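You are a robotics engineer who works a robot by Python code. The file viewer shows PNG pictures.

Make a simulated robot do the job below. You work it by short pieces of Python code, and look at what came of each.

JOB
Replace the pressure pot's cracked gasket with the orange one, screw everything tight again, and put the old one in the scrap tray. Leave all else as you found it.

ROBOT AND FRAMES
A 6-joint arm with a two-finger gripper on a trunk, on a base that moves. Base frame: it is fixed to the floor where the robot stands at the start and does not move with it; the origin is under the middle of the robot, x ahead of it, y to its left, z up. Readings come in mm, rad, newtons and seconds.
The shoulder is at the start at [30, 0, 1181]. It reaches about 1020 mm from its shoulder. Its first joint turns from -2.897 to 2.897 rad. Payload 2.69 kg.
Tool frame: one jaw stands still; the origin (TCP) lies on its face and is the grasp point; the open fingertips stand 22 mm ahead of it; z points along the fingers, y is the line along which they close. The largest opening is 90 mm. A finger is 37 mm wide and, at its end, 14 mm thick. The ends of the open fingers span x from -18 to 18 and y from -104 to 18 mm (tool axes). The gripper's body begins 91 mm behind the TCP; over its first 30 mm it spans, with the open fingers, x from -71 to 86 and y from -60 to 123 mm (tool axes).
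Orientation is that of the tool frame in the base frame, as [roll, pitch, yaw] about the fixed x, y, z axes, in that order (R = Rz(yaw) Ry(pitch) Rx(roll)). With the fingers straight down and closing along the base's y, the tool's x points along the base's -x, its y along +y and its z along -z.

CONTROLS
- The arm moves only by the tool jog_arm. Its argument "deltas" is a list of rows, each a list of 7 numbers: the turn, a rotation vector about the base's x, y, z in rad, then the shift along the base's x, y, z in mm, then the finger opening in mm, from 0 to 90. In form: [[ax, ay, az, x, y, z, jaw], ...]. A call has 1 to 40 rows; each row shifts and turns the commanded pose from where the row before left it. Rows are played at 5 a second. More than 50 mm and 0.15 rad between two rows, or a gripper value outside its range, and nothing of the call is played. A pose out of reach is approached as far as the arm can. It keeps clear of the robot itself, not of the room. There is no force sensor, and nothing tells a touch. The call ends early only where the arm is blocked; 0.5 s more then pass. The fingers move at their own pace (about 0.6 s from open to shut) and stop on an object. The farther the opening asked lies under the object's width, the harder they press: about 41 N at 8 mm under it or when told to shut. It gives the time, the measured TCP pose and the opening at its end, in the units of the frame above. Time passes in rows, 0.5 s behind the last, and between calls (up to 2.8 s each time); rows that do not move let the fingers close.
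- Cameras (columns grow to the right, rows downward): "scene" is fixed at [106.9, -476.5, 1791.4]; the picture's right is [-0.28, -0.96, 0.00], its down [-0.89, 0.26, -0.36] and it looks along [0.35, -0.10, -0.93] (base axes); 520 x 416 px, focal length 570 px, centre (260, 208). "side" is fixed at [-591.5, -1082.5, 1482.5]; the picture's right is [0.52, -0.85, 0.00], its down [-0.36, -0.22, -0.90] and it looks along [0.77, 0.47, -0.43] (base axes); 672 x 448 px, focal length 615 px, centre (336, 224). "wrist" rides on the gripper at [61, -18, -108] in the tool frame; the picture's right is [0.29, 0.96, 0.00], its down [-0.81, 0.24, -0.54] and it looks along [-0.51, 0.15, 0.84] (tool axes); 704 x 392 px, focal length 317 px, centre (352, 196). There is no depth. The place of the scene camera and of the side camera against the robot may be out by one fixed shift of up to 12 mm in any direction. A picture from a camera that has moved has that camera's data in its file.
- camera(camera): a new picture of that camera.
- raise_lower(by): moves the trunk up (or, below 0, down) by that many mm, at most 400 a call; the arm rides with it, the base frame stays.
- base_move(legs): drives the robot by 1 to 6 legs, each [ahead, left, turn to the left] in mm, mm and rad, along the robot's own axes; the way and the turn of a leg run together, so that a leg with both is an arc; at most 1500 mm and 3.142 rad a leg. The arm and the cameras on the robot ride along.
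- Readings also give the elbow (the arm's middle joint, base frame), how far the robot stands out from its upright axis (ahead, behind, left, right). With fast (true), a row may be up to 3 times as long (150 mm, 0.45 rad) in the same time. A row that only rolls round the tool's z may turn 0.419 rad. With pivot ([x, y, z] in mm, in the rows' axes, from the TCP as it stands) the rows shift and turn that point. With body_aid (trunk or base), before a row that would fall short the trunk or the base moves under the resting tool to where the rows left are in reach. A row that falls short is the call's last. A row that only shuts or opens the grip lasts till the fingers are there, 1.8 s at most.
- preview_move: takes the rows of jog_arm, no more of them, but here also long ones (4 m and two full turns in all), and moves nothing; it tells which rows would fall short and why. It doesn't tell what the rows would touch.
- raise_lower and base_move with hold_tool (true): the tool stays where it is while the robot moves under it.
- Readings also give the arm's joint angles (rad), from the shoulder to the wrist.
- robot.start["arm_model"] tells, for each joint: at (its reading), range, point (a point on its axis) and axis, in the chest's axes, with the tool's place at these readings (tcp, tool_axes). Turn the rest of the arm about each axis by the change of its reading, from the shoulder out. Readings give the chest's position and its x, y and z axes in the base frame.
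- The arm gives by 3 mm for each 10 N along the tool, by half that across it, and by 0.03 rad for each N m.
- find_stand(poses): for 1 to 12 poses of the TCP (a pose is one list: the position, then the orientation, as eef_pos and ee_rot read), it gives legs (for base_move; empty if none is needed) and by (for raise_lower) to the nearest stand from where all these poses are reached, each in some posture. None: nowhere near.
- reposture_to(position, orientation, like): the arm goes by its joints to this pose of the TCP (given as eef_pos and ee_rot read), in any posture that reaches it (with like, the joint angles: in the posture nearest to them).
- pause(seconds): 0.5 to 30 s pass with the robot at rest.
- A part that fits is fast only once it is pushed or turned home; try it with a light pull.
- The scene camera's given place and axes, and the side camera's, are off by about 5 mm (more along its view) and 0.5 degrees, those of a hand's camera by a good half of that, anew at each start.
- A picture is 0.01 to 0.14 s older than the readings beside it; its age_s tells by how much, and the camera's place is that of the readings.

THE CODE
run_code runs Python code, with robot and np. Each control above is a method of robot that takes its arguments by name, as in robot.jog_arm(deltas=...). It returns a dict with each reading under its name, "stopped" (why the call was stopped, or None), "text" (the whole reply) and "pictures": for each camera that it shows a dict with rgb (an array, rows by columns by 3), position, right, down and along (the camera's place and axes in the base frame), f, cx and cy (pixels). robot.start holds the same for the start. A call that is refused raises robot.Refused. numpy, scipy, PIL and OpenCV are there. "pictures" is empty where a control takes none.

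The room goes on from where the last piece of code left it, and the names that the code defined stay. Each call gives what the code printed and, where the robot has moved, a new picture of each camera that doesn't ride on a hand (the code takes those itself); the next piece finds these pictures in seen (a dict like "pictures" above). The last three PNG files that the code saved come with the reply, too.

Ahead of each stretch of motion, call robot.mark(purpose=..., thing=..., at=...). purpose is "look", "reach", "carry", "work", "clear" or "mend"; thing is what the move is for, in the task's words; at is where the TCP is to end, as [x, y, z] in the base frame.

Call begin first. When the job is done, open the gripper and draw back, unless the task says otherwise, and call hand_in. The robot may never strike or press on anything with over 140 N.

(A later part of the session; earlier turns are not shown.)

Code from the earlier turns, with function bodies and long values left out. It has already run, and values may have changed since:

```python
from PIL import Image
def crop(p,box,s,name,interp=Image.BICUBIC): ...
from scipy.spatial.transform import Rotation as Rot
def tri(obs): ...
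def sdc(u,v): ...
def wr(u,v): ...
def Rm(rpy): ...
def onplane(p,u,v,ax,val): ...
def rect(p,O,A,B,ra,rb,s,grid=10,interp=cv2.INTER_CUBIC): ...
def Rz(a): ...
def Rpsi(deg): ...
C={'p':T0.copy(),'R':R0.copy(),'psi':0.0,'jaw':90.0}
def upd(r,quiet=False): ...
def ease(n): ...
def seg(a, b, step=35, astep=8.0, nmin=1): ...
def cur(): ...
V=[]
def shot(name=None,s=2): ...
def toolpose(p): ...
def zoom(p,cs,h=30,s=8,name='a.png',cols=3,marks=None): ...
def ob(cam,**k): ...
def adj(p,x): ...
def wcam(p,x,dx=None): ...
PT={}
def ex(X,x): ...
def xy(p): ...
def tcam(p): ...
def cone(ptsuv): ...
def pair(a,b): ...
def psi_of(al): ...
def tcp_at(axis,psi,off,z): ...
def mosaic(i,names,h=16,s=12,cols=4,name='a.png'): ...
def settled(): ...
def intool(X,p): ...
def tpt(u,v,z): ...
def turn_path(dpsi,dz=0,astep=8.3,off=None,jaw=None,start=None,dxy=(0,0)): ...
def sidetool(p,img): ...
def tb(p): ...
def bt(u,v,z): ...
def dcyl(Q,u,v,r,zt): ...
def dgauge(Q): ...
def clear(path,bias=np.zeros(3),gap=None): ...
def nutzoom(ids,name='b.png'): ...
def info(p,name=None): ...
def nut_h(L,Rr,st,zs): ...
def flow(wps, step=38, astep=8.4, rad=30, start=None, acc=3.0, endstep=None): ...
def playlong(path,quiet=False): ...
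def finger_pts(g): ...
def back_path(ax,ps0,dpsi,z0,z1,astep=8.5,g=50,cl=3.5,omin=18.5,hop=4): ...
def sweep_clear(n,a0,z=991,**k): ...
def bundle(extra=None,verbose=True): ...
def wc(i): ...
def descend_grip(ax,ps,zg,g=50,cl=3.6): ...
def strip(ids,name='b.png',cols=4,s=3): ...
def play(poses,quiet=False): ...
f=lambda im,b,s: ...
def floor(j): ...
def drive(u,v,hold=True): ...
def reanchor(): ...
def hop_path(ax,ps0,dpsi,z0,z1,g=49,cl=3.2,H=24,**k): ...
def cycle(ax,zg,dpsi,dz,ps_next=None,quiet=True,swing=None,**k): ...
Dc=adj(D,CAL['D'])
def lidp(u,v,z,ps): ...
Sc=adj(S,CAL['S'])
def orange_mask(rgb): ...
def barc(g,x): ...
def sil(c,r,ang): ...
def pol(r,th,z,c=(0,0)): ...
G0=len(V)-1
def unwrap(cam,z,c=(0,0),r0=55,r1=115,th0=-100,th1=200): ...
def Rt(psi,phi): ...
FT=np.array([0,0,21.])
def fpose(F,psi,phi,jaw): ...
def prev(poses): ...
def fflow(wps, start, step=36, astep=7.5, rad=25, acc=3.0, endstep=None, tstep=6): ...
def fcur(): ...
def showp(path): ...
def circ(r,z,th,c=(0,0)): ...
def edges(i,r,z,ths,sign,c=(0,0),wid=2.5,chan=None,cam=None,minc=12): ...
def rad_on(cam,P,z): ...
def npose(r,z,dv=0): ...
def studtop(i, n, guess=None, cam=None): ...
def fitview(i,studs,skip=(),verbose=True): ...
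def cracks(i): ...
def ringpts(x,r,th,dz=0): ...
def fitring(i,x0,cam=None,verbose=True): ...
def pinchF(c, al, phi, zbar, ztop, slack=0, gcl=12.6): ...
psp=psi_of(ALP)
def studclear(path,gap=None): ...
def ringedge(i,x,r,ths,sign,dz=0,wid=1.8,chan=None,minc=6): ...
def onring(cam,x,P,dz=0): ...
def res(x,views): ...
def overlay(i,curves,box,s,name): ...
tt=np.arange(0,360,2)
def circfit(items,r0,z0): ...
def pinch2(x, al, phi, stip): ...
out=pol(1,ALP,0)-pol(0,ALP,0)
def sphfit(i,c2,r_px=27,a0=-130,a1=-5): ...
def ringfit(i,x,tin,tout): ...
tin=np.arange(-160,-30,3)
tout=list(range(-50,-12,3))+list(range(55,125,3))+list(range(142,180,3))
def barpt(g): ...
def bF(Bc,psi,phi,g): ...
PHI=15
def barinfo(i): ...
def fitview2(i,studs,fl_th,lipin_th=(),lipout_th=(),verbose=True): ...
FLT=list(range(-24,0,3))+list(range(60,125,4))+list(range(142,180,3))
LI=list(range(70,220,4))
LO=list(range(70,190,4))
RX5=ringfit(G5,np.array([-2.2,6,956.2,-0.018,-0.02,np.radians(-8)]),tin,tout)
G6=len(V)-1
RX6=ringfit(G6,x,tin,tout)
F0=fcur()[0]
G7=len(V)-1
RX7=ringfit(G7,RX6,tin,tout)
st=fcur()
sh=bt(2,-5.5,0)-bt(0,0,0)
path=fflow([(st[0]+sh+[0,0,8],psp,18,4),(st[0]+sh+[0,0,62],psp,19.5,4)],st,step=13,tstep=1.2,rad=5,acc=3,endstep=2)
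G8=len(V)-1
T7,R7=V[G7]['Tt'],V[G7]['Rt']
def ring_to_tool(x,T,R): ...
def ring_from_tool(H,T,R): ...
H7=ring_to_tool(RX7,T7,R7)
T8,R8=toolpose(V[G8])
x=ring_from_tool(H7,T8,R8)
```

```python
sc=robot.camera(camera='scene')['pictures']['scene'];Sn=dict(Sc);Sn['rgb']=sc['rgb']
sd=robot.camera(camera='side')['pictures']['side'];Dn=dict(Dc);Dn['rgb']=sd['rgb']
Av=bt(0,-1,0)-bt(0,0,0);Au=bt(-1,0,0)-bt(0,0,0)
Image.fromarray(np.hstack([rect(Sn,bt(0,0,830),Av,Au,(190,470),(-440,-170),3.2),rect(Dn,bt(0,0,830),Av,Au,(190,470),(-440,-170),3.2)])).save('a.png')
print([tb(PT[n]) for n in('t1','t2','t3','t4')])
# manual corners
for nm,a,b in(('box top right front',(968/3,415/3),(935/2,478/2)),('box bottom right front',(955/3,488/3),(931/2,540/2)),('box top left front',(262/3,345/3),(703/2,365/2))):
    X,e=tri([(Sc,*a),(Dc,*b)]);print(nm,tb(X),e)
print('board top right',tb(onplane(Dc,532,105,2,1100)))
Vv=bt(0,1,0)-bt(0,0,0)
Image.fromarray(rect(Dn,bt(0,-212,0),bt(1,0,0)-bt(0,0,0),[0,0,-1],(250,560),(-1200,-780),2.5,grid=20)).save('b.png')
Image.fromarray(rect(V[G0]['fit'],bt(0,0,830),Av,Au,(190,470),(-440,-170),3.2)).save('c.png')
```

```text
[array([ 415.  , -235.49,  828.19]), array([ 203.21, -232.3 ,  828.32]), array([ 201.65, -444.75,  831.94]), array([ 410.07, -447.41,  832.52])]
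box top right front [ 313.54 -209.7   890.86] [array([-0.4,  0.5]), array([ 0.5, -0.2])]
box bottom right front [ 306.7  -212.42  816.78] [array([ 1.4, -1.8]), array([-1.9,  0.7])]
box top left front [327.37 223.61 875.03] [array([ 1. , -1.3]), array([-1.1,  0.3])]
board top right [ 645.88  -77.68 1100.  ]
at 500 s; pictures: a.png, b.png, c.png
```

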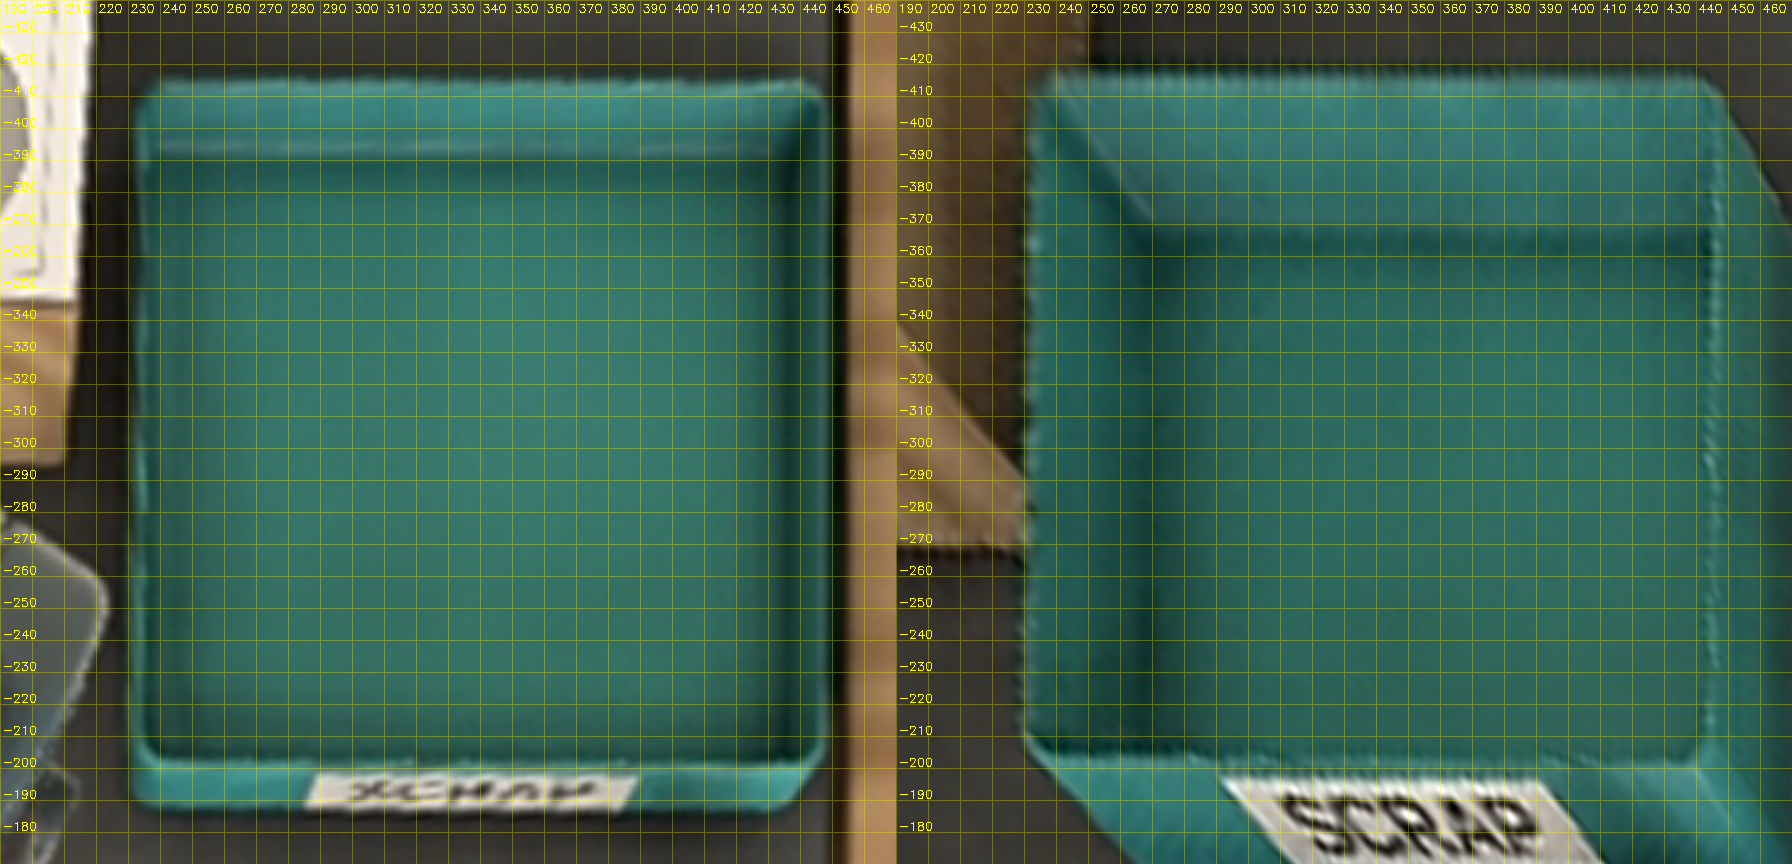

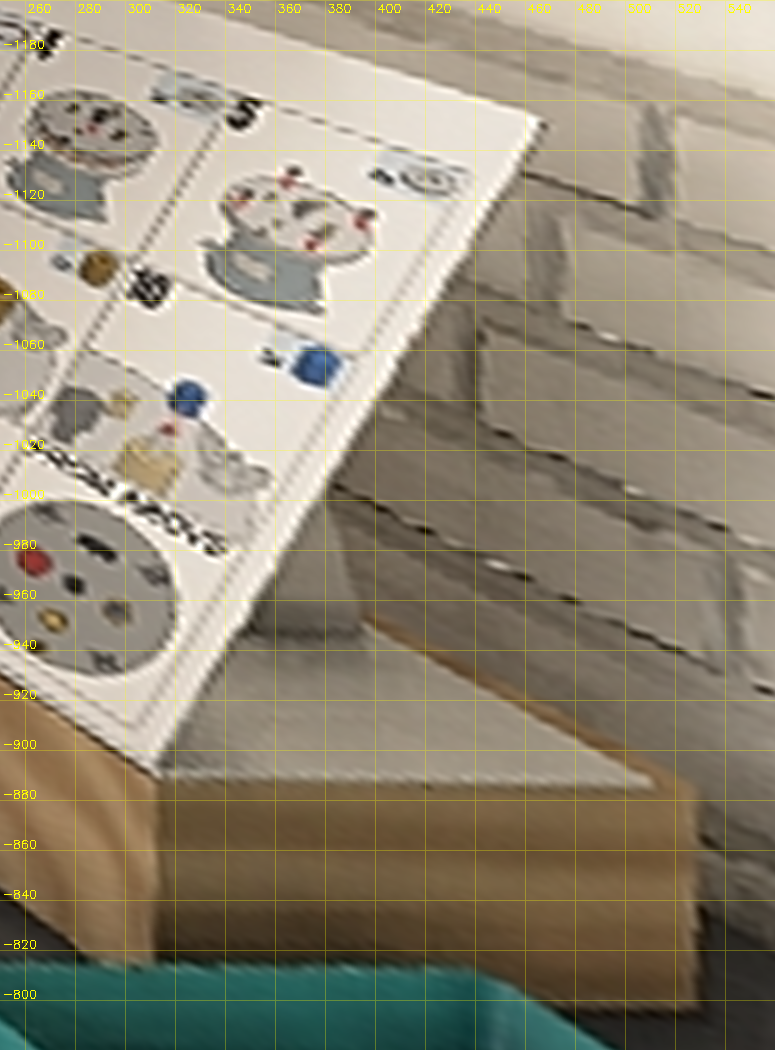

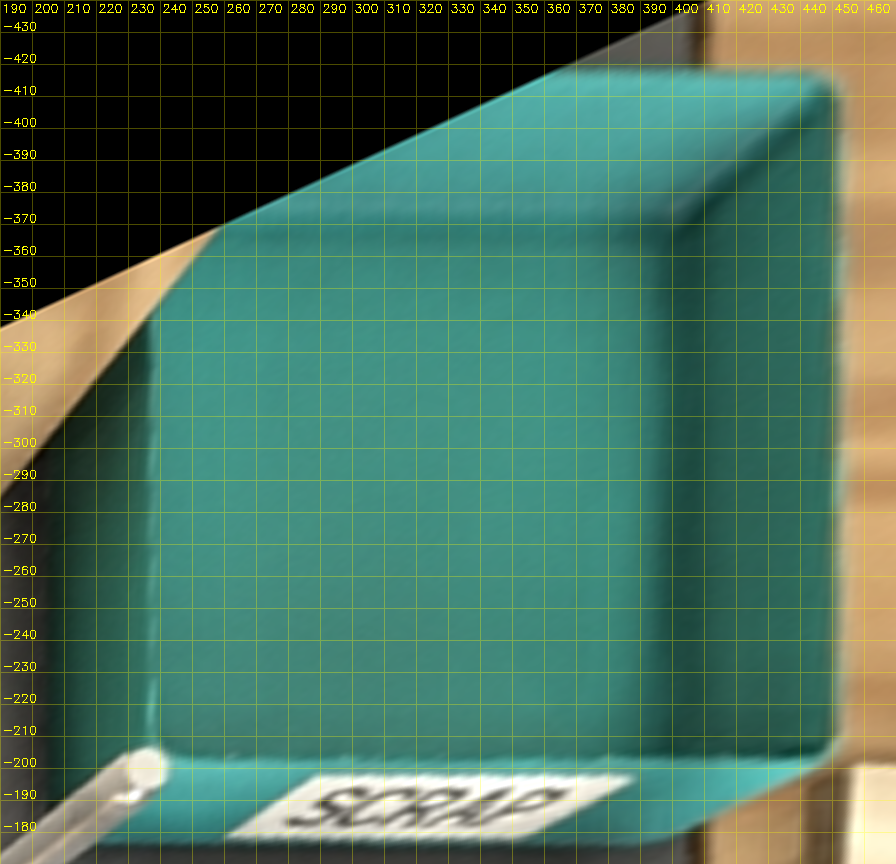

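```python
def boxpts(xr,yr,zr,st=12):
    g=[np.linspace(a,b,max(2,int((b-a)/st)+1)) for a,b in(xr,yr,zr)];P=np.stack(np.meshgrid(*g,indexing='ij'),-1).reshape(-1,3)
    m=np.zeros(len(P),bool)
    for k,(a,b) in enumerate((xr,yr,zr)): m|=np.isclose(P[:,k],a)|np.isclose(P[:,k],b)
    return P[m]
HAND=np.vstack([boxpts((-75,60),(90,140),(-200,-88)),boxpts((45,88),(-42,6),(-150,-90)),boxpts((-35,35),(-72,30),(-170,-62)),boxpts((-55,55),(-55,55),(-300,-170))])
def dbox(Q,lo,hi): return np.linalg.norm(np.maximum(0,np.maximum(np.array(lo)-Q,Q-np.array(hi))),axis=1).min()
def dmanual(Q):
    e=np.array([153,262.]);L=np.linalg.norm(e);e=e/L;d=Q[:,[0,2]]-[312,890]
    Bq=np.c_[d@e,Q[:,1],d@[e[1],-e[0]]]
    return min(dbox(Q,(311,-212,790),(530,224,890)),dbox(Bq,(0,-213,-2),(L,224,8)))
def dtray(Q): return min(dbox(Q,(200,-449,790),(204,-232,832)),dbox(Q,(412,-449,790),(416,-232,832)),dbox(Q,(200,-236,790),(416,-232,832)),dbox(Q,(200,-449,790),(416,-445,832)))
RINGL=np.array([(r*np.cos(a),r*np.sin(a),z) for a in np.radians(np.arange(0,360,5)) for r in(71,85) for z in(0,-4)])
def check(path,H=None,gap=None,bias=np.zeros(3),fns=None):
    o={}
    for q in path:
        R_=q[3] if len(q)>3 else Rpsi(q[1]);a,b=finger_pts(gap or q[2]+2)
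        parts={'fing':np.vstack([a,b]),'hand':HAND}
        if H is not None: parts['ring']=H[0]+RINGL@H[1].T
        for n,P in parts.items():
            Q=tb(P@R_.T+q[0]+bias)
            for m,fn in (fns or {'man':dmanual,'tray':dtray,'pot':lambda Q:dcyl(Q,0,0,110,987),'floor':lambda Q:Q[:,2].min()-801}).items(): o[n+'-'+m]=min(o.get(n+'-'+m,999),round(float(fn(Q)),1))
    return o
def ringF(c,psi,phi,H): return np.asarray(c)+Rt(psi,phi)@(FT-H[0])
ALT=-222;pst=psi_of(ALT);B_=np.array([-0.5,2.5,-1.5])
def rflow(wps,H,**k):
    # smooth path of the ring's centre
    st=fcur();c0=C['p']+C['R']@H[0]
    P=fflow(wps,(c0,st[1],st[2],st[3]),**k)
    return [((q[0]+q[3]@FT)-q[3]@H[0],q[1],q[2],q[3]) for q in P]
path=rflow([(bt(165,-265,1022),psp-95,19.5,4),(bt(312,-347,915),pst+4,19.5,4),(bt(319,-347,852)-B_,pst,19.5,4)],H7,step=30,astep=7.5,rad=[70,30],acc=3,endstep=4)
print(len(path),max(np.linalg.norm(a[0]-b[0]) for a,b in zip(path,path[1:])));print(check(path,H7,14));prev(path)
fin=fpose(ringF(bt(319,-347,811),pst,16.5,H7),pst,16.5,19);print(check([fin],H7,15),check([fin],None,21))
```

```text
24 31.276947096722992
{'fing-man': 72.3, 'fing-tray': 27.9, 'fing-pot': 28.9, 'fing-floor': 38.8, 'hand-man': 32.6, 'hand-tray': 66.0, 'hand-pot': 101.9, 'hand-floor': 97.0, 'ring-man': 42.4, 'ring-tray': 18.2, 'ring-pot': 32.4, 'ring-floor': 47.5}
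every row is in reach
{'fing-man': 71.7, 'fing-tray': 10.9, 'fing-pot': 201.8, 'fing-floor': 1.7, 'hand-man': 12.7, 'hand-tray': 31.9, 'hand-pot': 169.3, 'hand-floor': 62.9, 'ring-man': 49.9, 'ring-tray': 8.1, 'ring-pot': 276.3, 'ring-floor': 1.7} {'fing-man': 72.0, 'fing-tray': 8.4, 'fing-pot': 201.2, 'fing-floor': -0.0, 'hand-man': 12.7, 'hand-tray': 31.9, 'hand-pot': 169.3, 'hand-floor': 62.9}
at 500 s; pictures: scene, side
```

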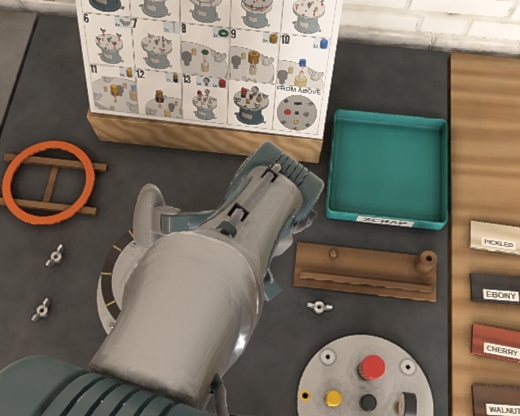

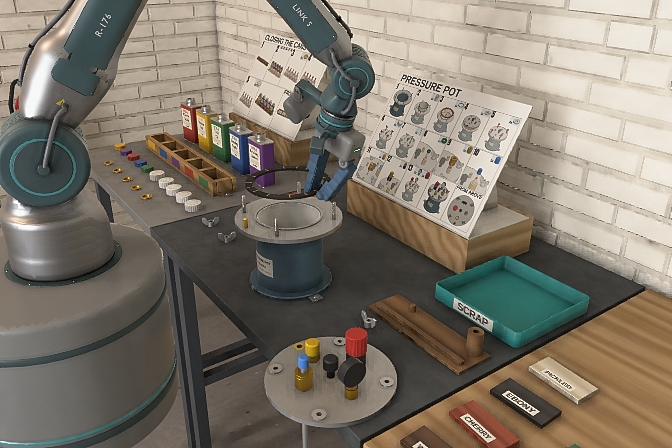

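```python
ALT=-220;pst=psi_of(ALT)
path=rflow([(bt(165,-265,1022),psp-95,19.5,4),(bt(312,-348,915),pst+4,19.5,4),(bt(318,-348,848)-B_,pst,19.5,4)],H7,step=30,astep=7.5,rad=[70,30],acc=3,endstep=4)
play(path)
shot('c.png');info(V[-1]);G9=len(V)-1
T9,R9=toolpose(V[G9]);x=ring_from_tool(H7,T9,R9);print(x[:3],np.degrees(x[3:]))
V[G9]['fit']=wc(G9)
def rectpts(u0,u1,v0,v1,z): return np.array([bt(u,v,z) for u in np.arange(u0,u1,3) for v in(v0,v1)]+[bt(u,v,z) for v in np.arange(v0,v1,3) for u in(u0,u1)])
overlay(G9,[(ringpts(x,71,tt),(255,0,0)),(ringpts(x,85,tt),(255,0,0)),(rectpts(204,412,-445,-236,830),(255,255,0)),(rectpts(204,412,-445,-236,801),(255,0,255))],(0,0,704,392),2,'b.png')
sd=robot.camera(camera='side')['pictures']['side'];crop(sd,(400,170,600,350),6,'a.png')
```

```text
t505.5 pos [ 463.5 -774.3  856. ] psi -152.7 err [ 0.79  0.44 -3.57] rot err(deg) [ 0.13  0.18 -0.12] gap 13.2 q1 0.71 q7 2.19 
   settled [ 464.42 -774.03  855.3 ] err [ 1.71  0.71 -4.27] yaw err 0.04 
[ 320.8  -348.81  845.27] [  -0.87   -1.02 -152.58]
at 506 s; pictures: scene, side, c.png, b.png, a.png
```

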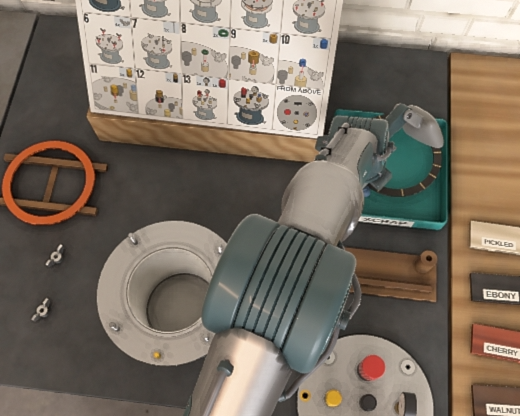

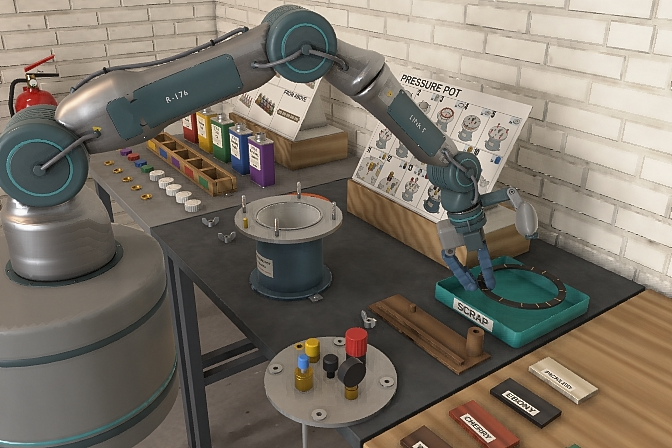

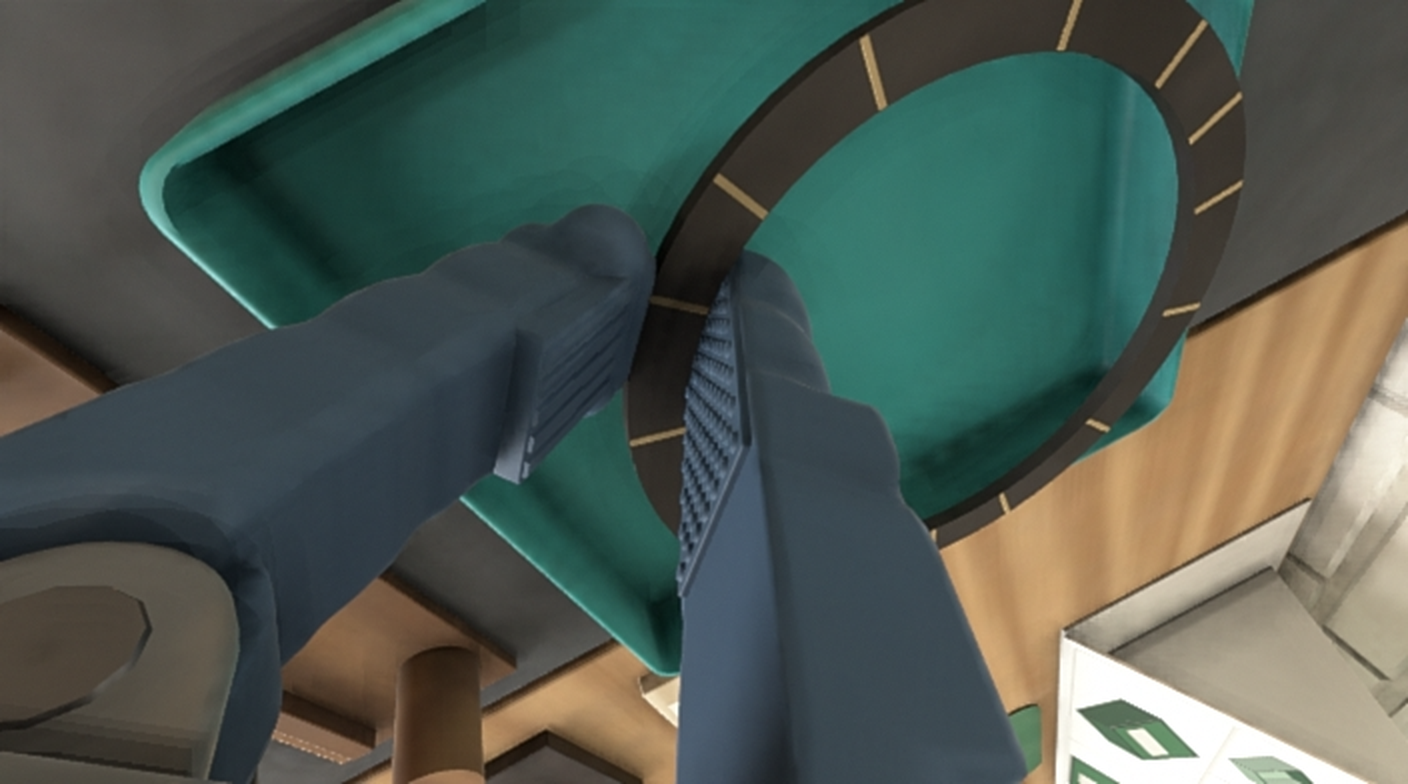

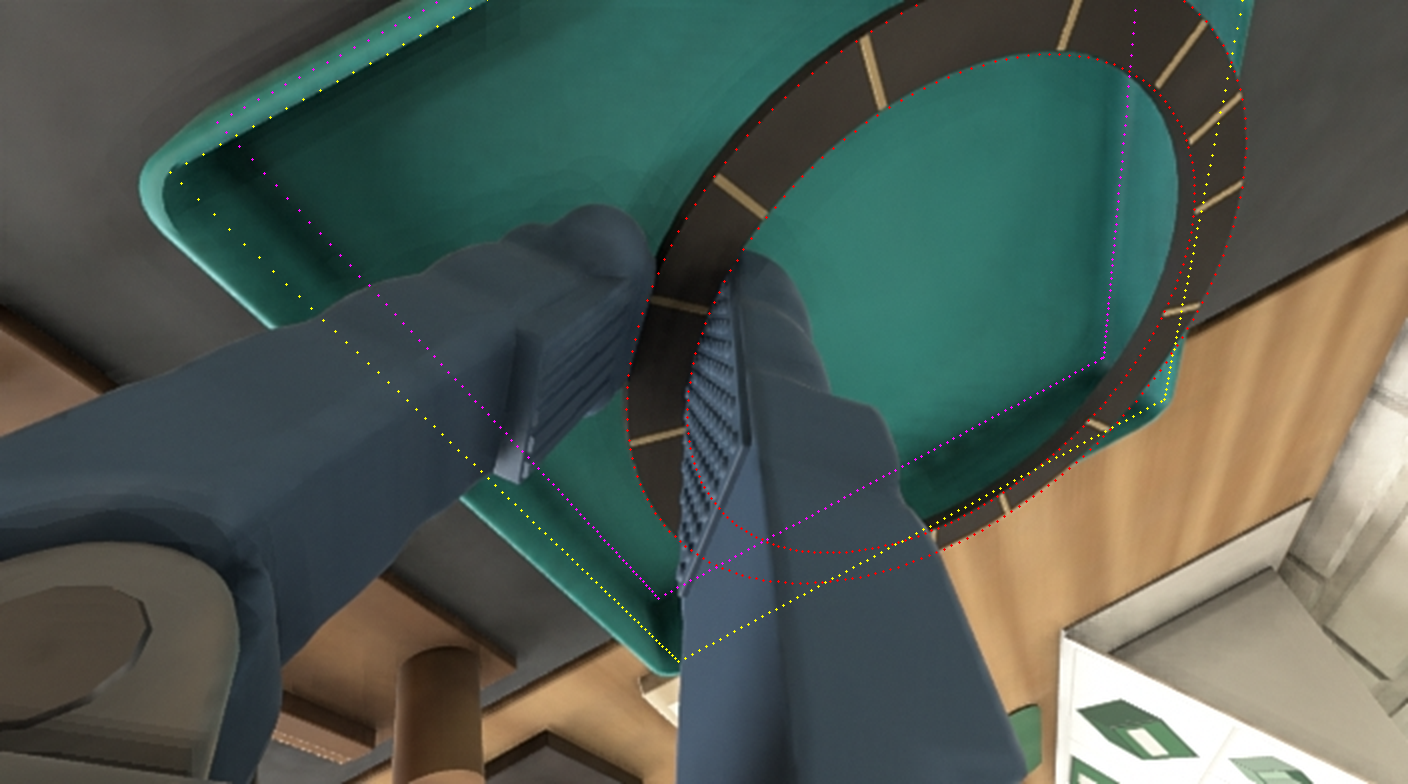

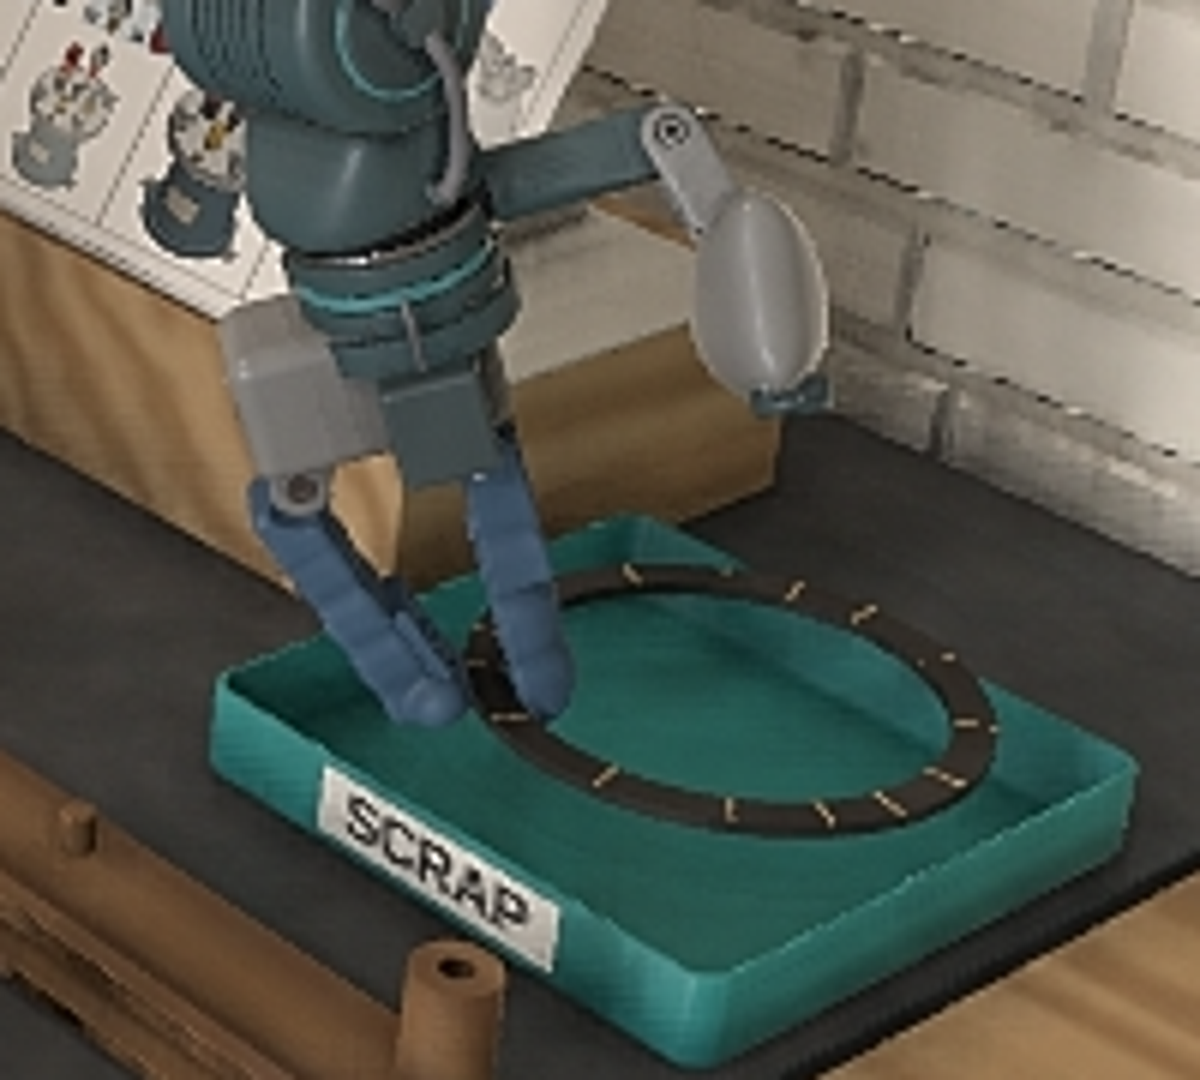

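```python
B_=np.array([1.5,0.7,-4.0])
path=rflow([(bt(317.5,-348,828)-B_,pst,18.5,4),(bt(317.5,-348,811.5)-B_,pst,17,4)],H7,step=10,tstep=1.2,rad=5,acc=2,endstep=3)
print(check(path,H7,15,B_))
play(path,True)
robot.mark(purpose='clear',thing='cracked gasket',at=[float(x) for x in C['p']+[0,0,70]])
play([fpose(fcur()[0],pst,17,18)])
shot('c.png');info(V[-1])
sd=robot.camera(camera='side')['pictures']['side'];crop(sd,(400,170,600,350),6,'a.png')
sc=robot.camera(camera='scene')['pictures']['scene'];Sn=dict(Sc);Sn['rgb']=sc['rgb']
Image.fromarray(rect(Sn,bt(0,0,819),Av,Au,(-400,-170),(-320,-90),4)).save('b.png')
```

```text
{'fing-man': 75.8, 'fing-tray': 6.9, 'fing-pot': 199.5, 'fing-floor': 1.2, 'hand-man': 18.1, 'hand-tray': 31.0, 'hand-pot': 162.9, 'hand-floor': 62.0, 'ring-man': 51.0, 'ring-tray': 8.3, 'ring-pot': 276.0, 'ring-floor': 2.9}
t507.7 pos [ 461.  -771.5  828.5] psi -152.7 err [ 0.59  1.64 -0.27] rot err(deg) [ 0.34  0.3  -0.12] gap 17.9 q1 0.72 q7 2.14 
   settled [ 461.73 -770.78  826.93] err [ 1.31  2.36 -1.84] yaw err 0.02 
at 508 s; pictures: scene, side, c.png, a.png, b.png
```

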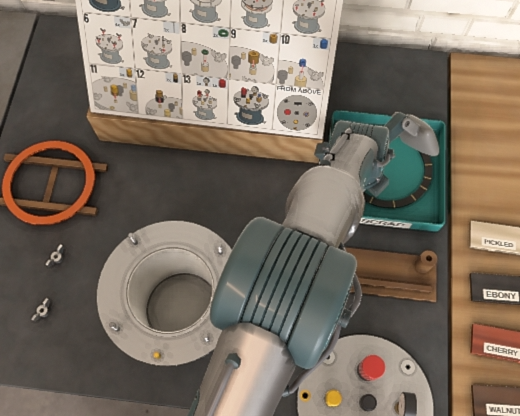

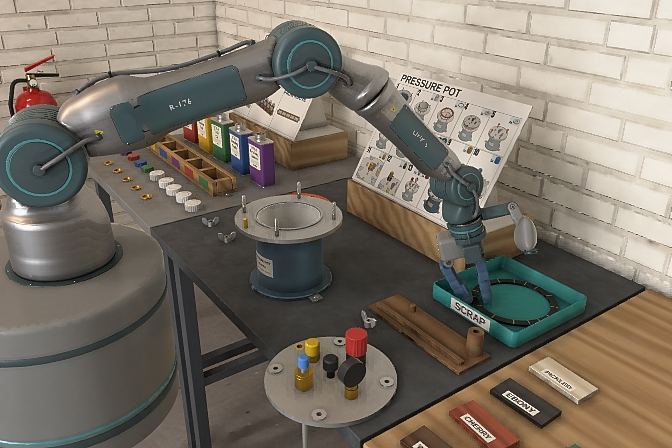

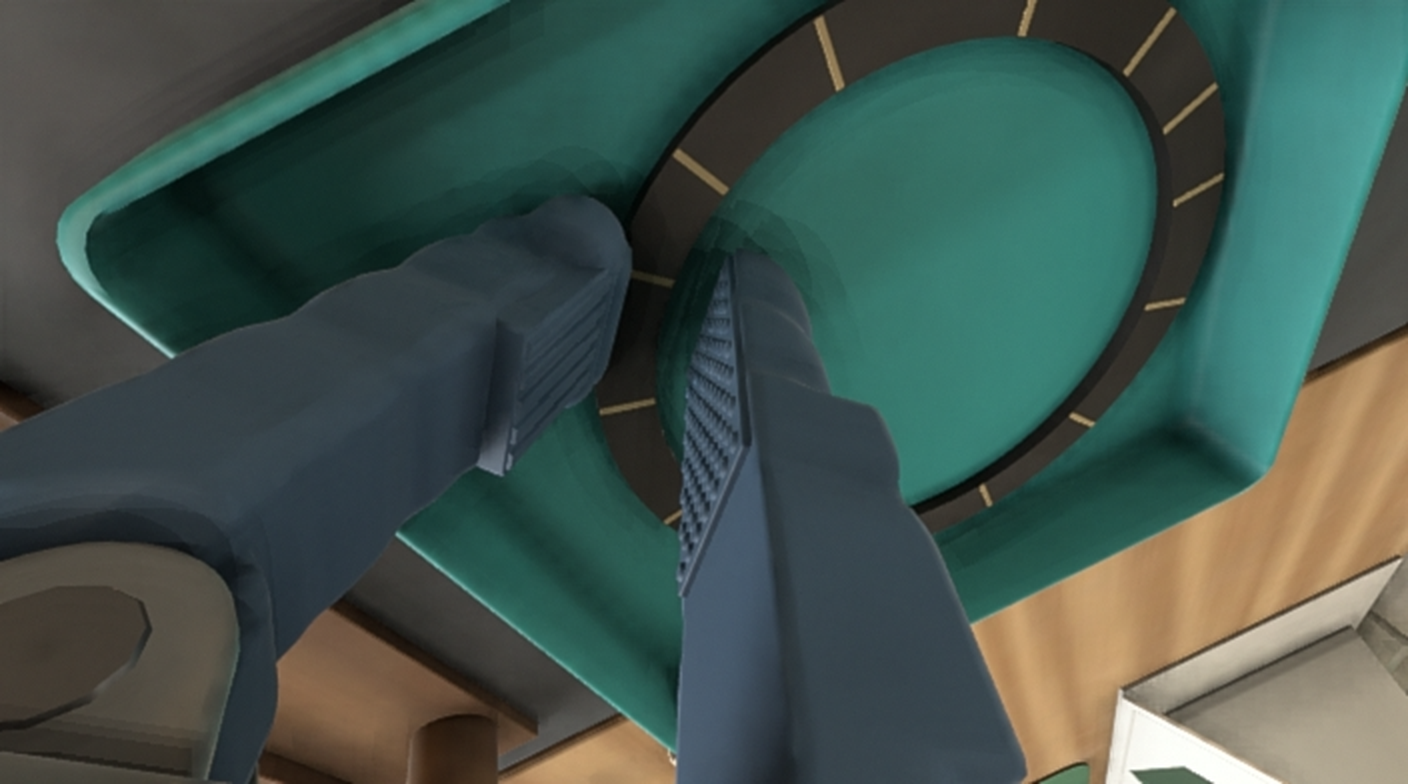

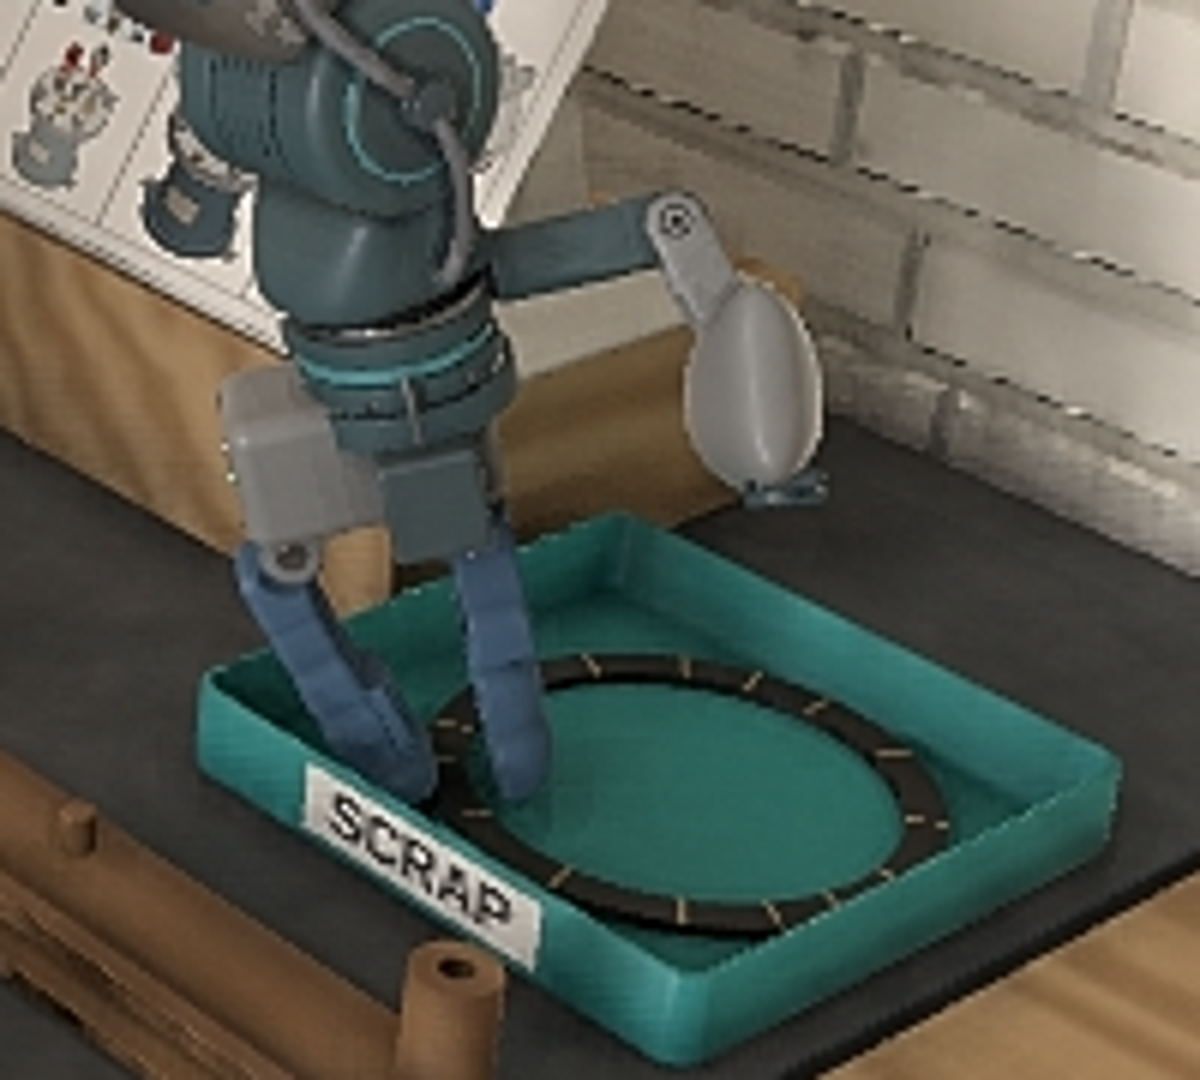

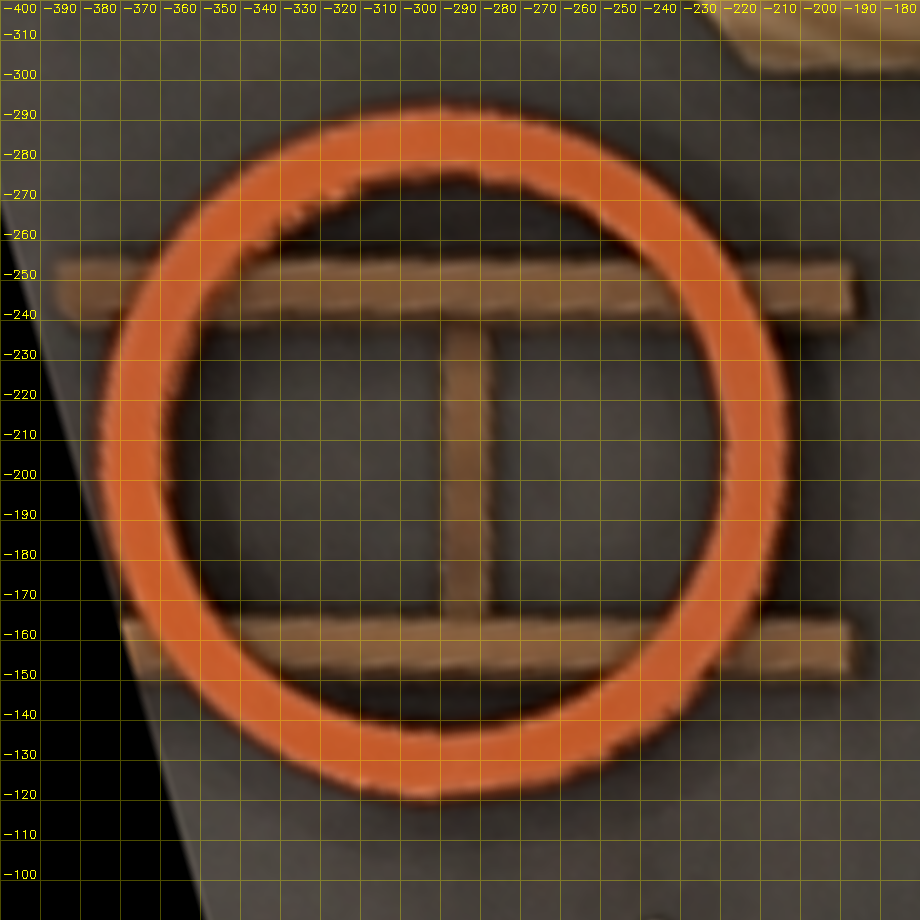

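```python
OC=np.array([207,289,819.]);ALO=-90;pso=psi_of(ALO);PHI=19.5
HN=(np.array([0,65.8,34.0]),Rt(0,0).T@Rt(0,0))   # nominal hold, centre in the tool frame
Fo=ringF(bt(*OC),pso,PHI,HN);print(tb(Fo))
B_=np.array([0.8,1.5,-2.5])
robot.mark(purpose='reach',thing='orange gasket',at=[float(x) for x in fpose(Fo,pso,PHI,22)[0]])
st=fcur()
path=fflow([(st[0]+[0,0,80],pst,17,18),(bt(195,-190,1000),pst+45,17,18),(bt(180,90,1000),pso-25,18.5,18),(Fo+bt(0,4,90)-bt(0,0,0),pso,PHI,18),(Fo+bt(0,4,32)-bt(0,0,0)-B_,pso,PHI,18)],st,step=40,astep=7.5,rad=[30,70,70,25],acc=3,endstep=4)
path=[(q[0],q[1],18 if k<10 else 23,q[3]) for k,q in enumerate(path)]
print(len(path),max(np.linalg.norm(a[0]-b[0]) for a,b in zip(path,path[1:])));print(check(path));prev(path)
nuts=lambda Q:min(dcyl(Q,u,v,22,828) for u,v in((-30,240),(-30,345),(70,240),(30,-232)))
print(check(path+[fpose(Fo,pso,PHI,23)],fns={'nuts':nuts,'man':dmanual,'bench':lambda Q:Q[:,2].min()-798.5}))
```

```text
[207.   222.63 809.29]
24 39.21299320222254
{'fing-man': 75.5, 'fing-tray': 9.8, 'fing-pot': 30.2, 'fing-floor': 16.8, 'hand-man': 27.6, 'hand-tray': 48.1, 'hand-pot': 46.3, 'hand-floor': 79.1}
every row is in reach
{'fing-nuts': 97.9, 'fing-man': 75.5, 'fing-bench': 3.2, 'hand-nuts': 99.8, 'hand-man': 27.6, 'hand-bench': 65.0}
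at 508 s; pictures: scene, side
```

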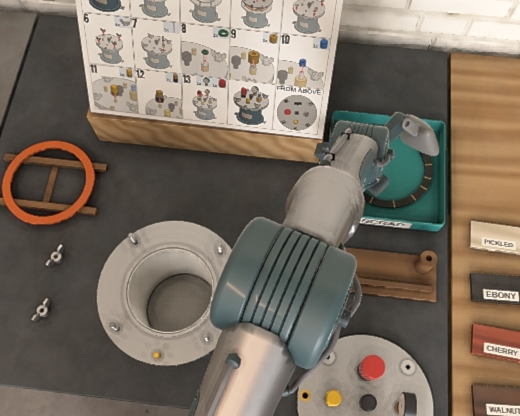

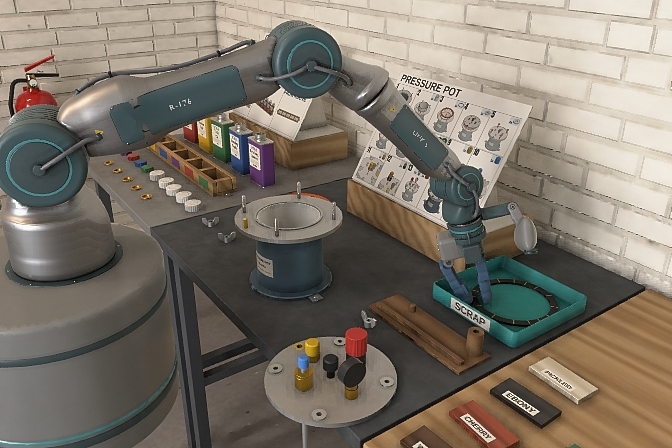

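```python
play(path)
shot('c.png');info(V[-1]);O0=len(V)-1
V[O0]['fit']=wc(O0)
och=lambda im:im[...,0]-im[...,2]
x=np.r_[OC,0,0,0]
overlay(O0,[(ringpts(x,71,tt),(0,255,0)),(ringpts(x,85,tt),(0,255,0)),(ringpts(x,71,tt,-4),(0,0,255)),(ringpts(x,85,tt,-4),(0,0,255))],(240,0,704,330),4,'b.png')
sc=robot.camera(camera='scene')['pictures']['scene'];Sn=dict(Sc);Sn['rgb']=sc['rgb']
Image.fromarray(rect(Sn,bt(0,0,835),Av,Au,(190,470),(-440,-170),3.2)).save('a.png')
```

```text
t513.0 pos [ 613.5 -269.5  863. ] psi -22.7 err [ 2.69  3.54 -0.57] rot err(deg) [-0.3   0.14 -0.29] gap 22.7 q1 0.12 q7 -0.07 
   settled [ 612.33 -268.89  861.77] err [ 1.52  4.15 -1.8 ] yaw err -0.23
at 513 s; pictures: scene, side, c.png, b.png, a.png
```

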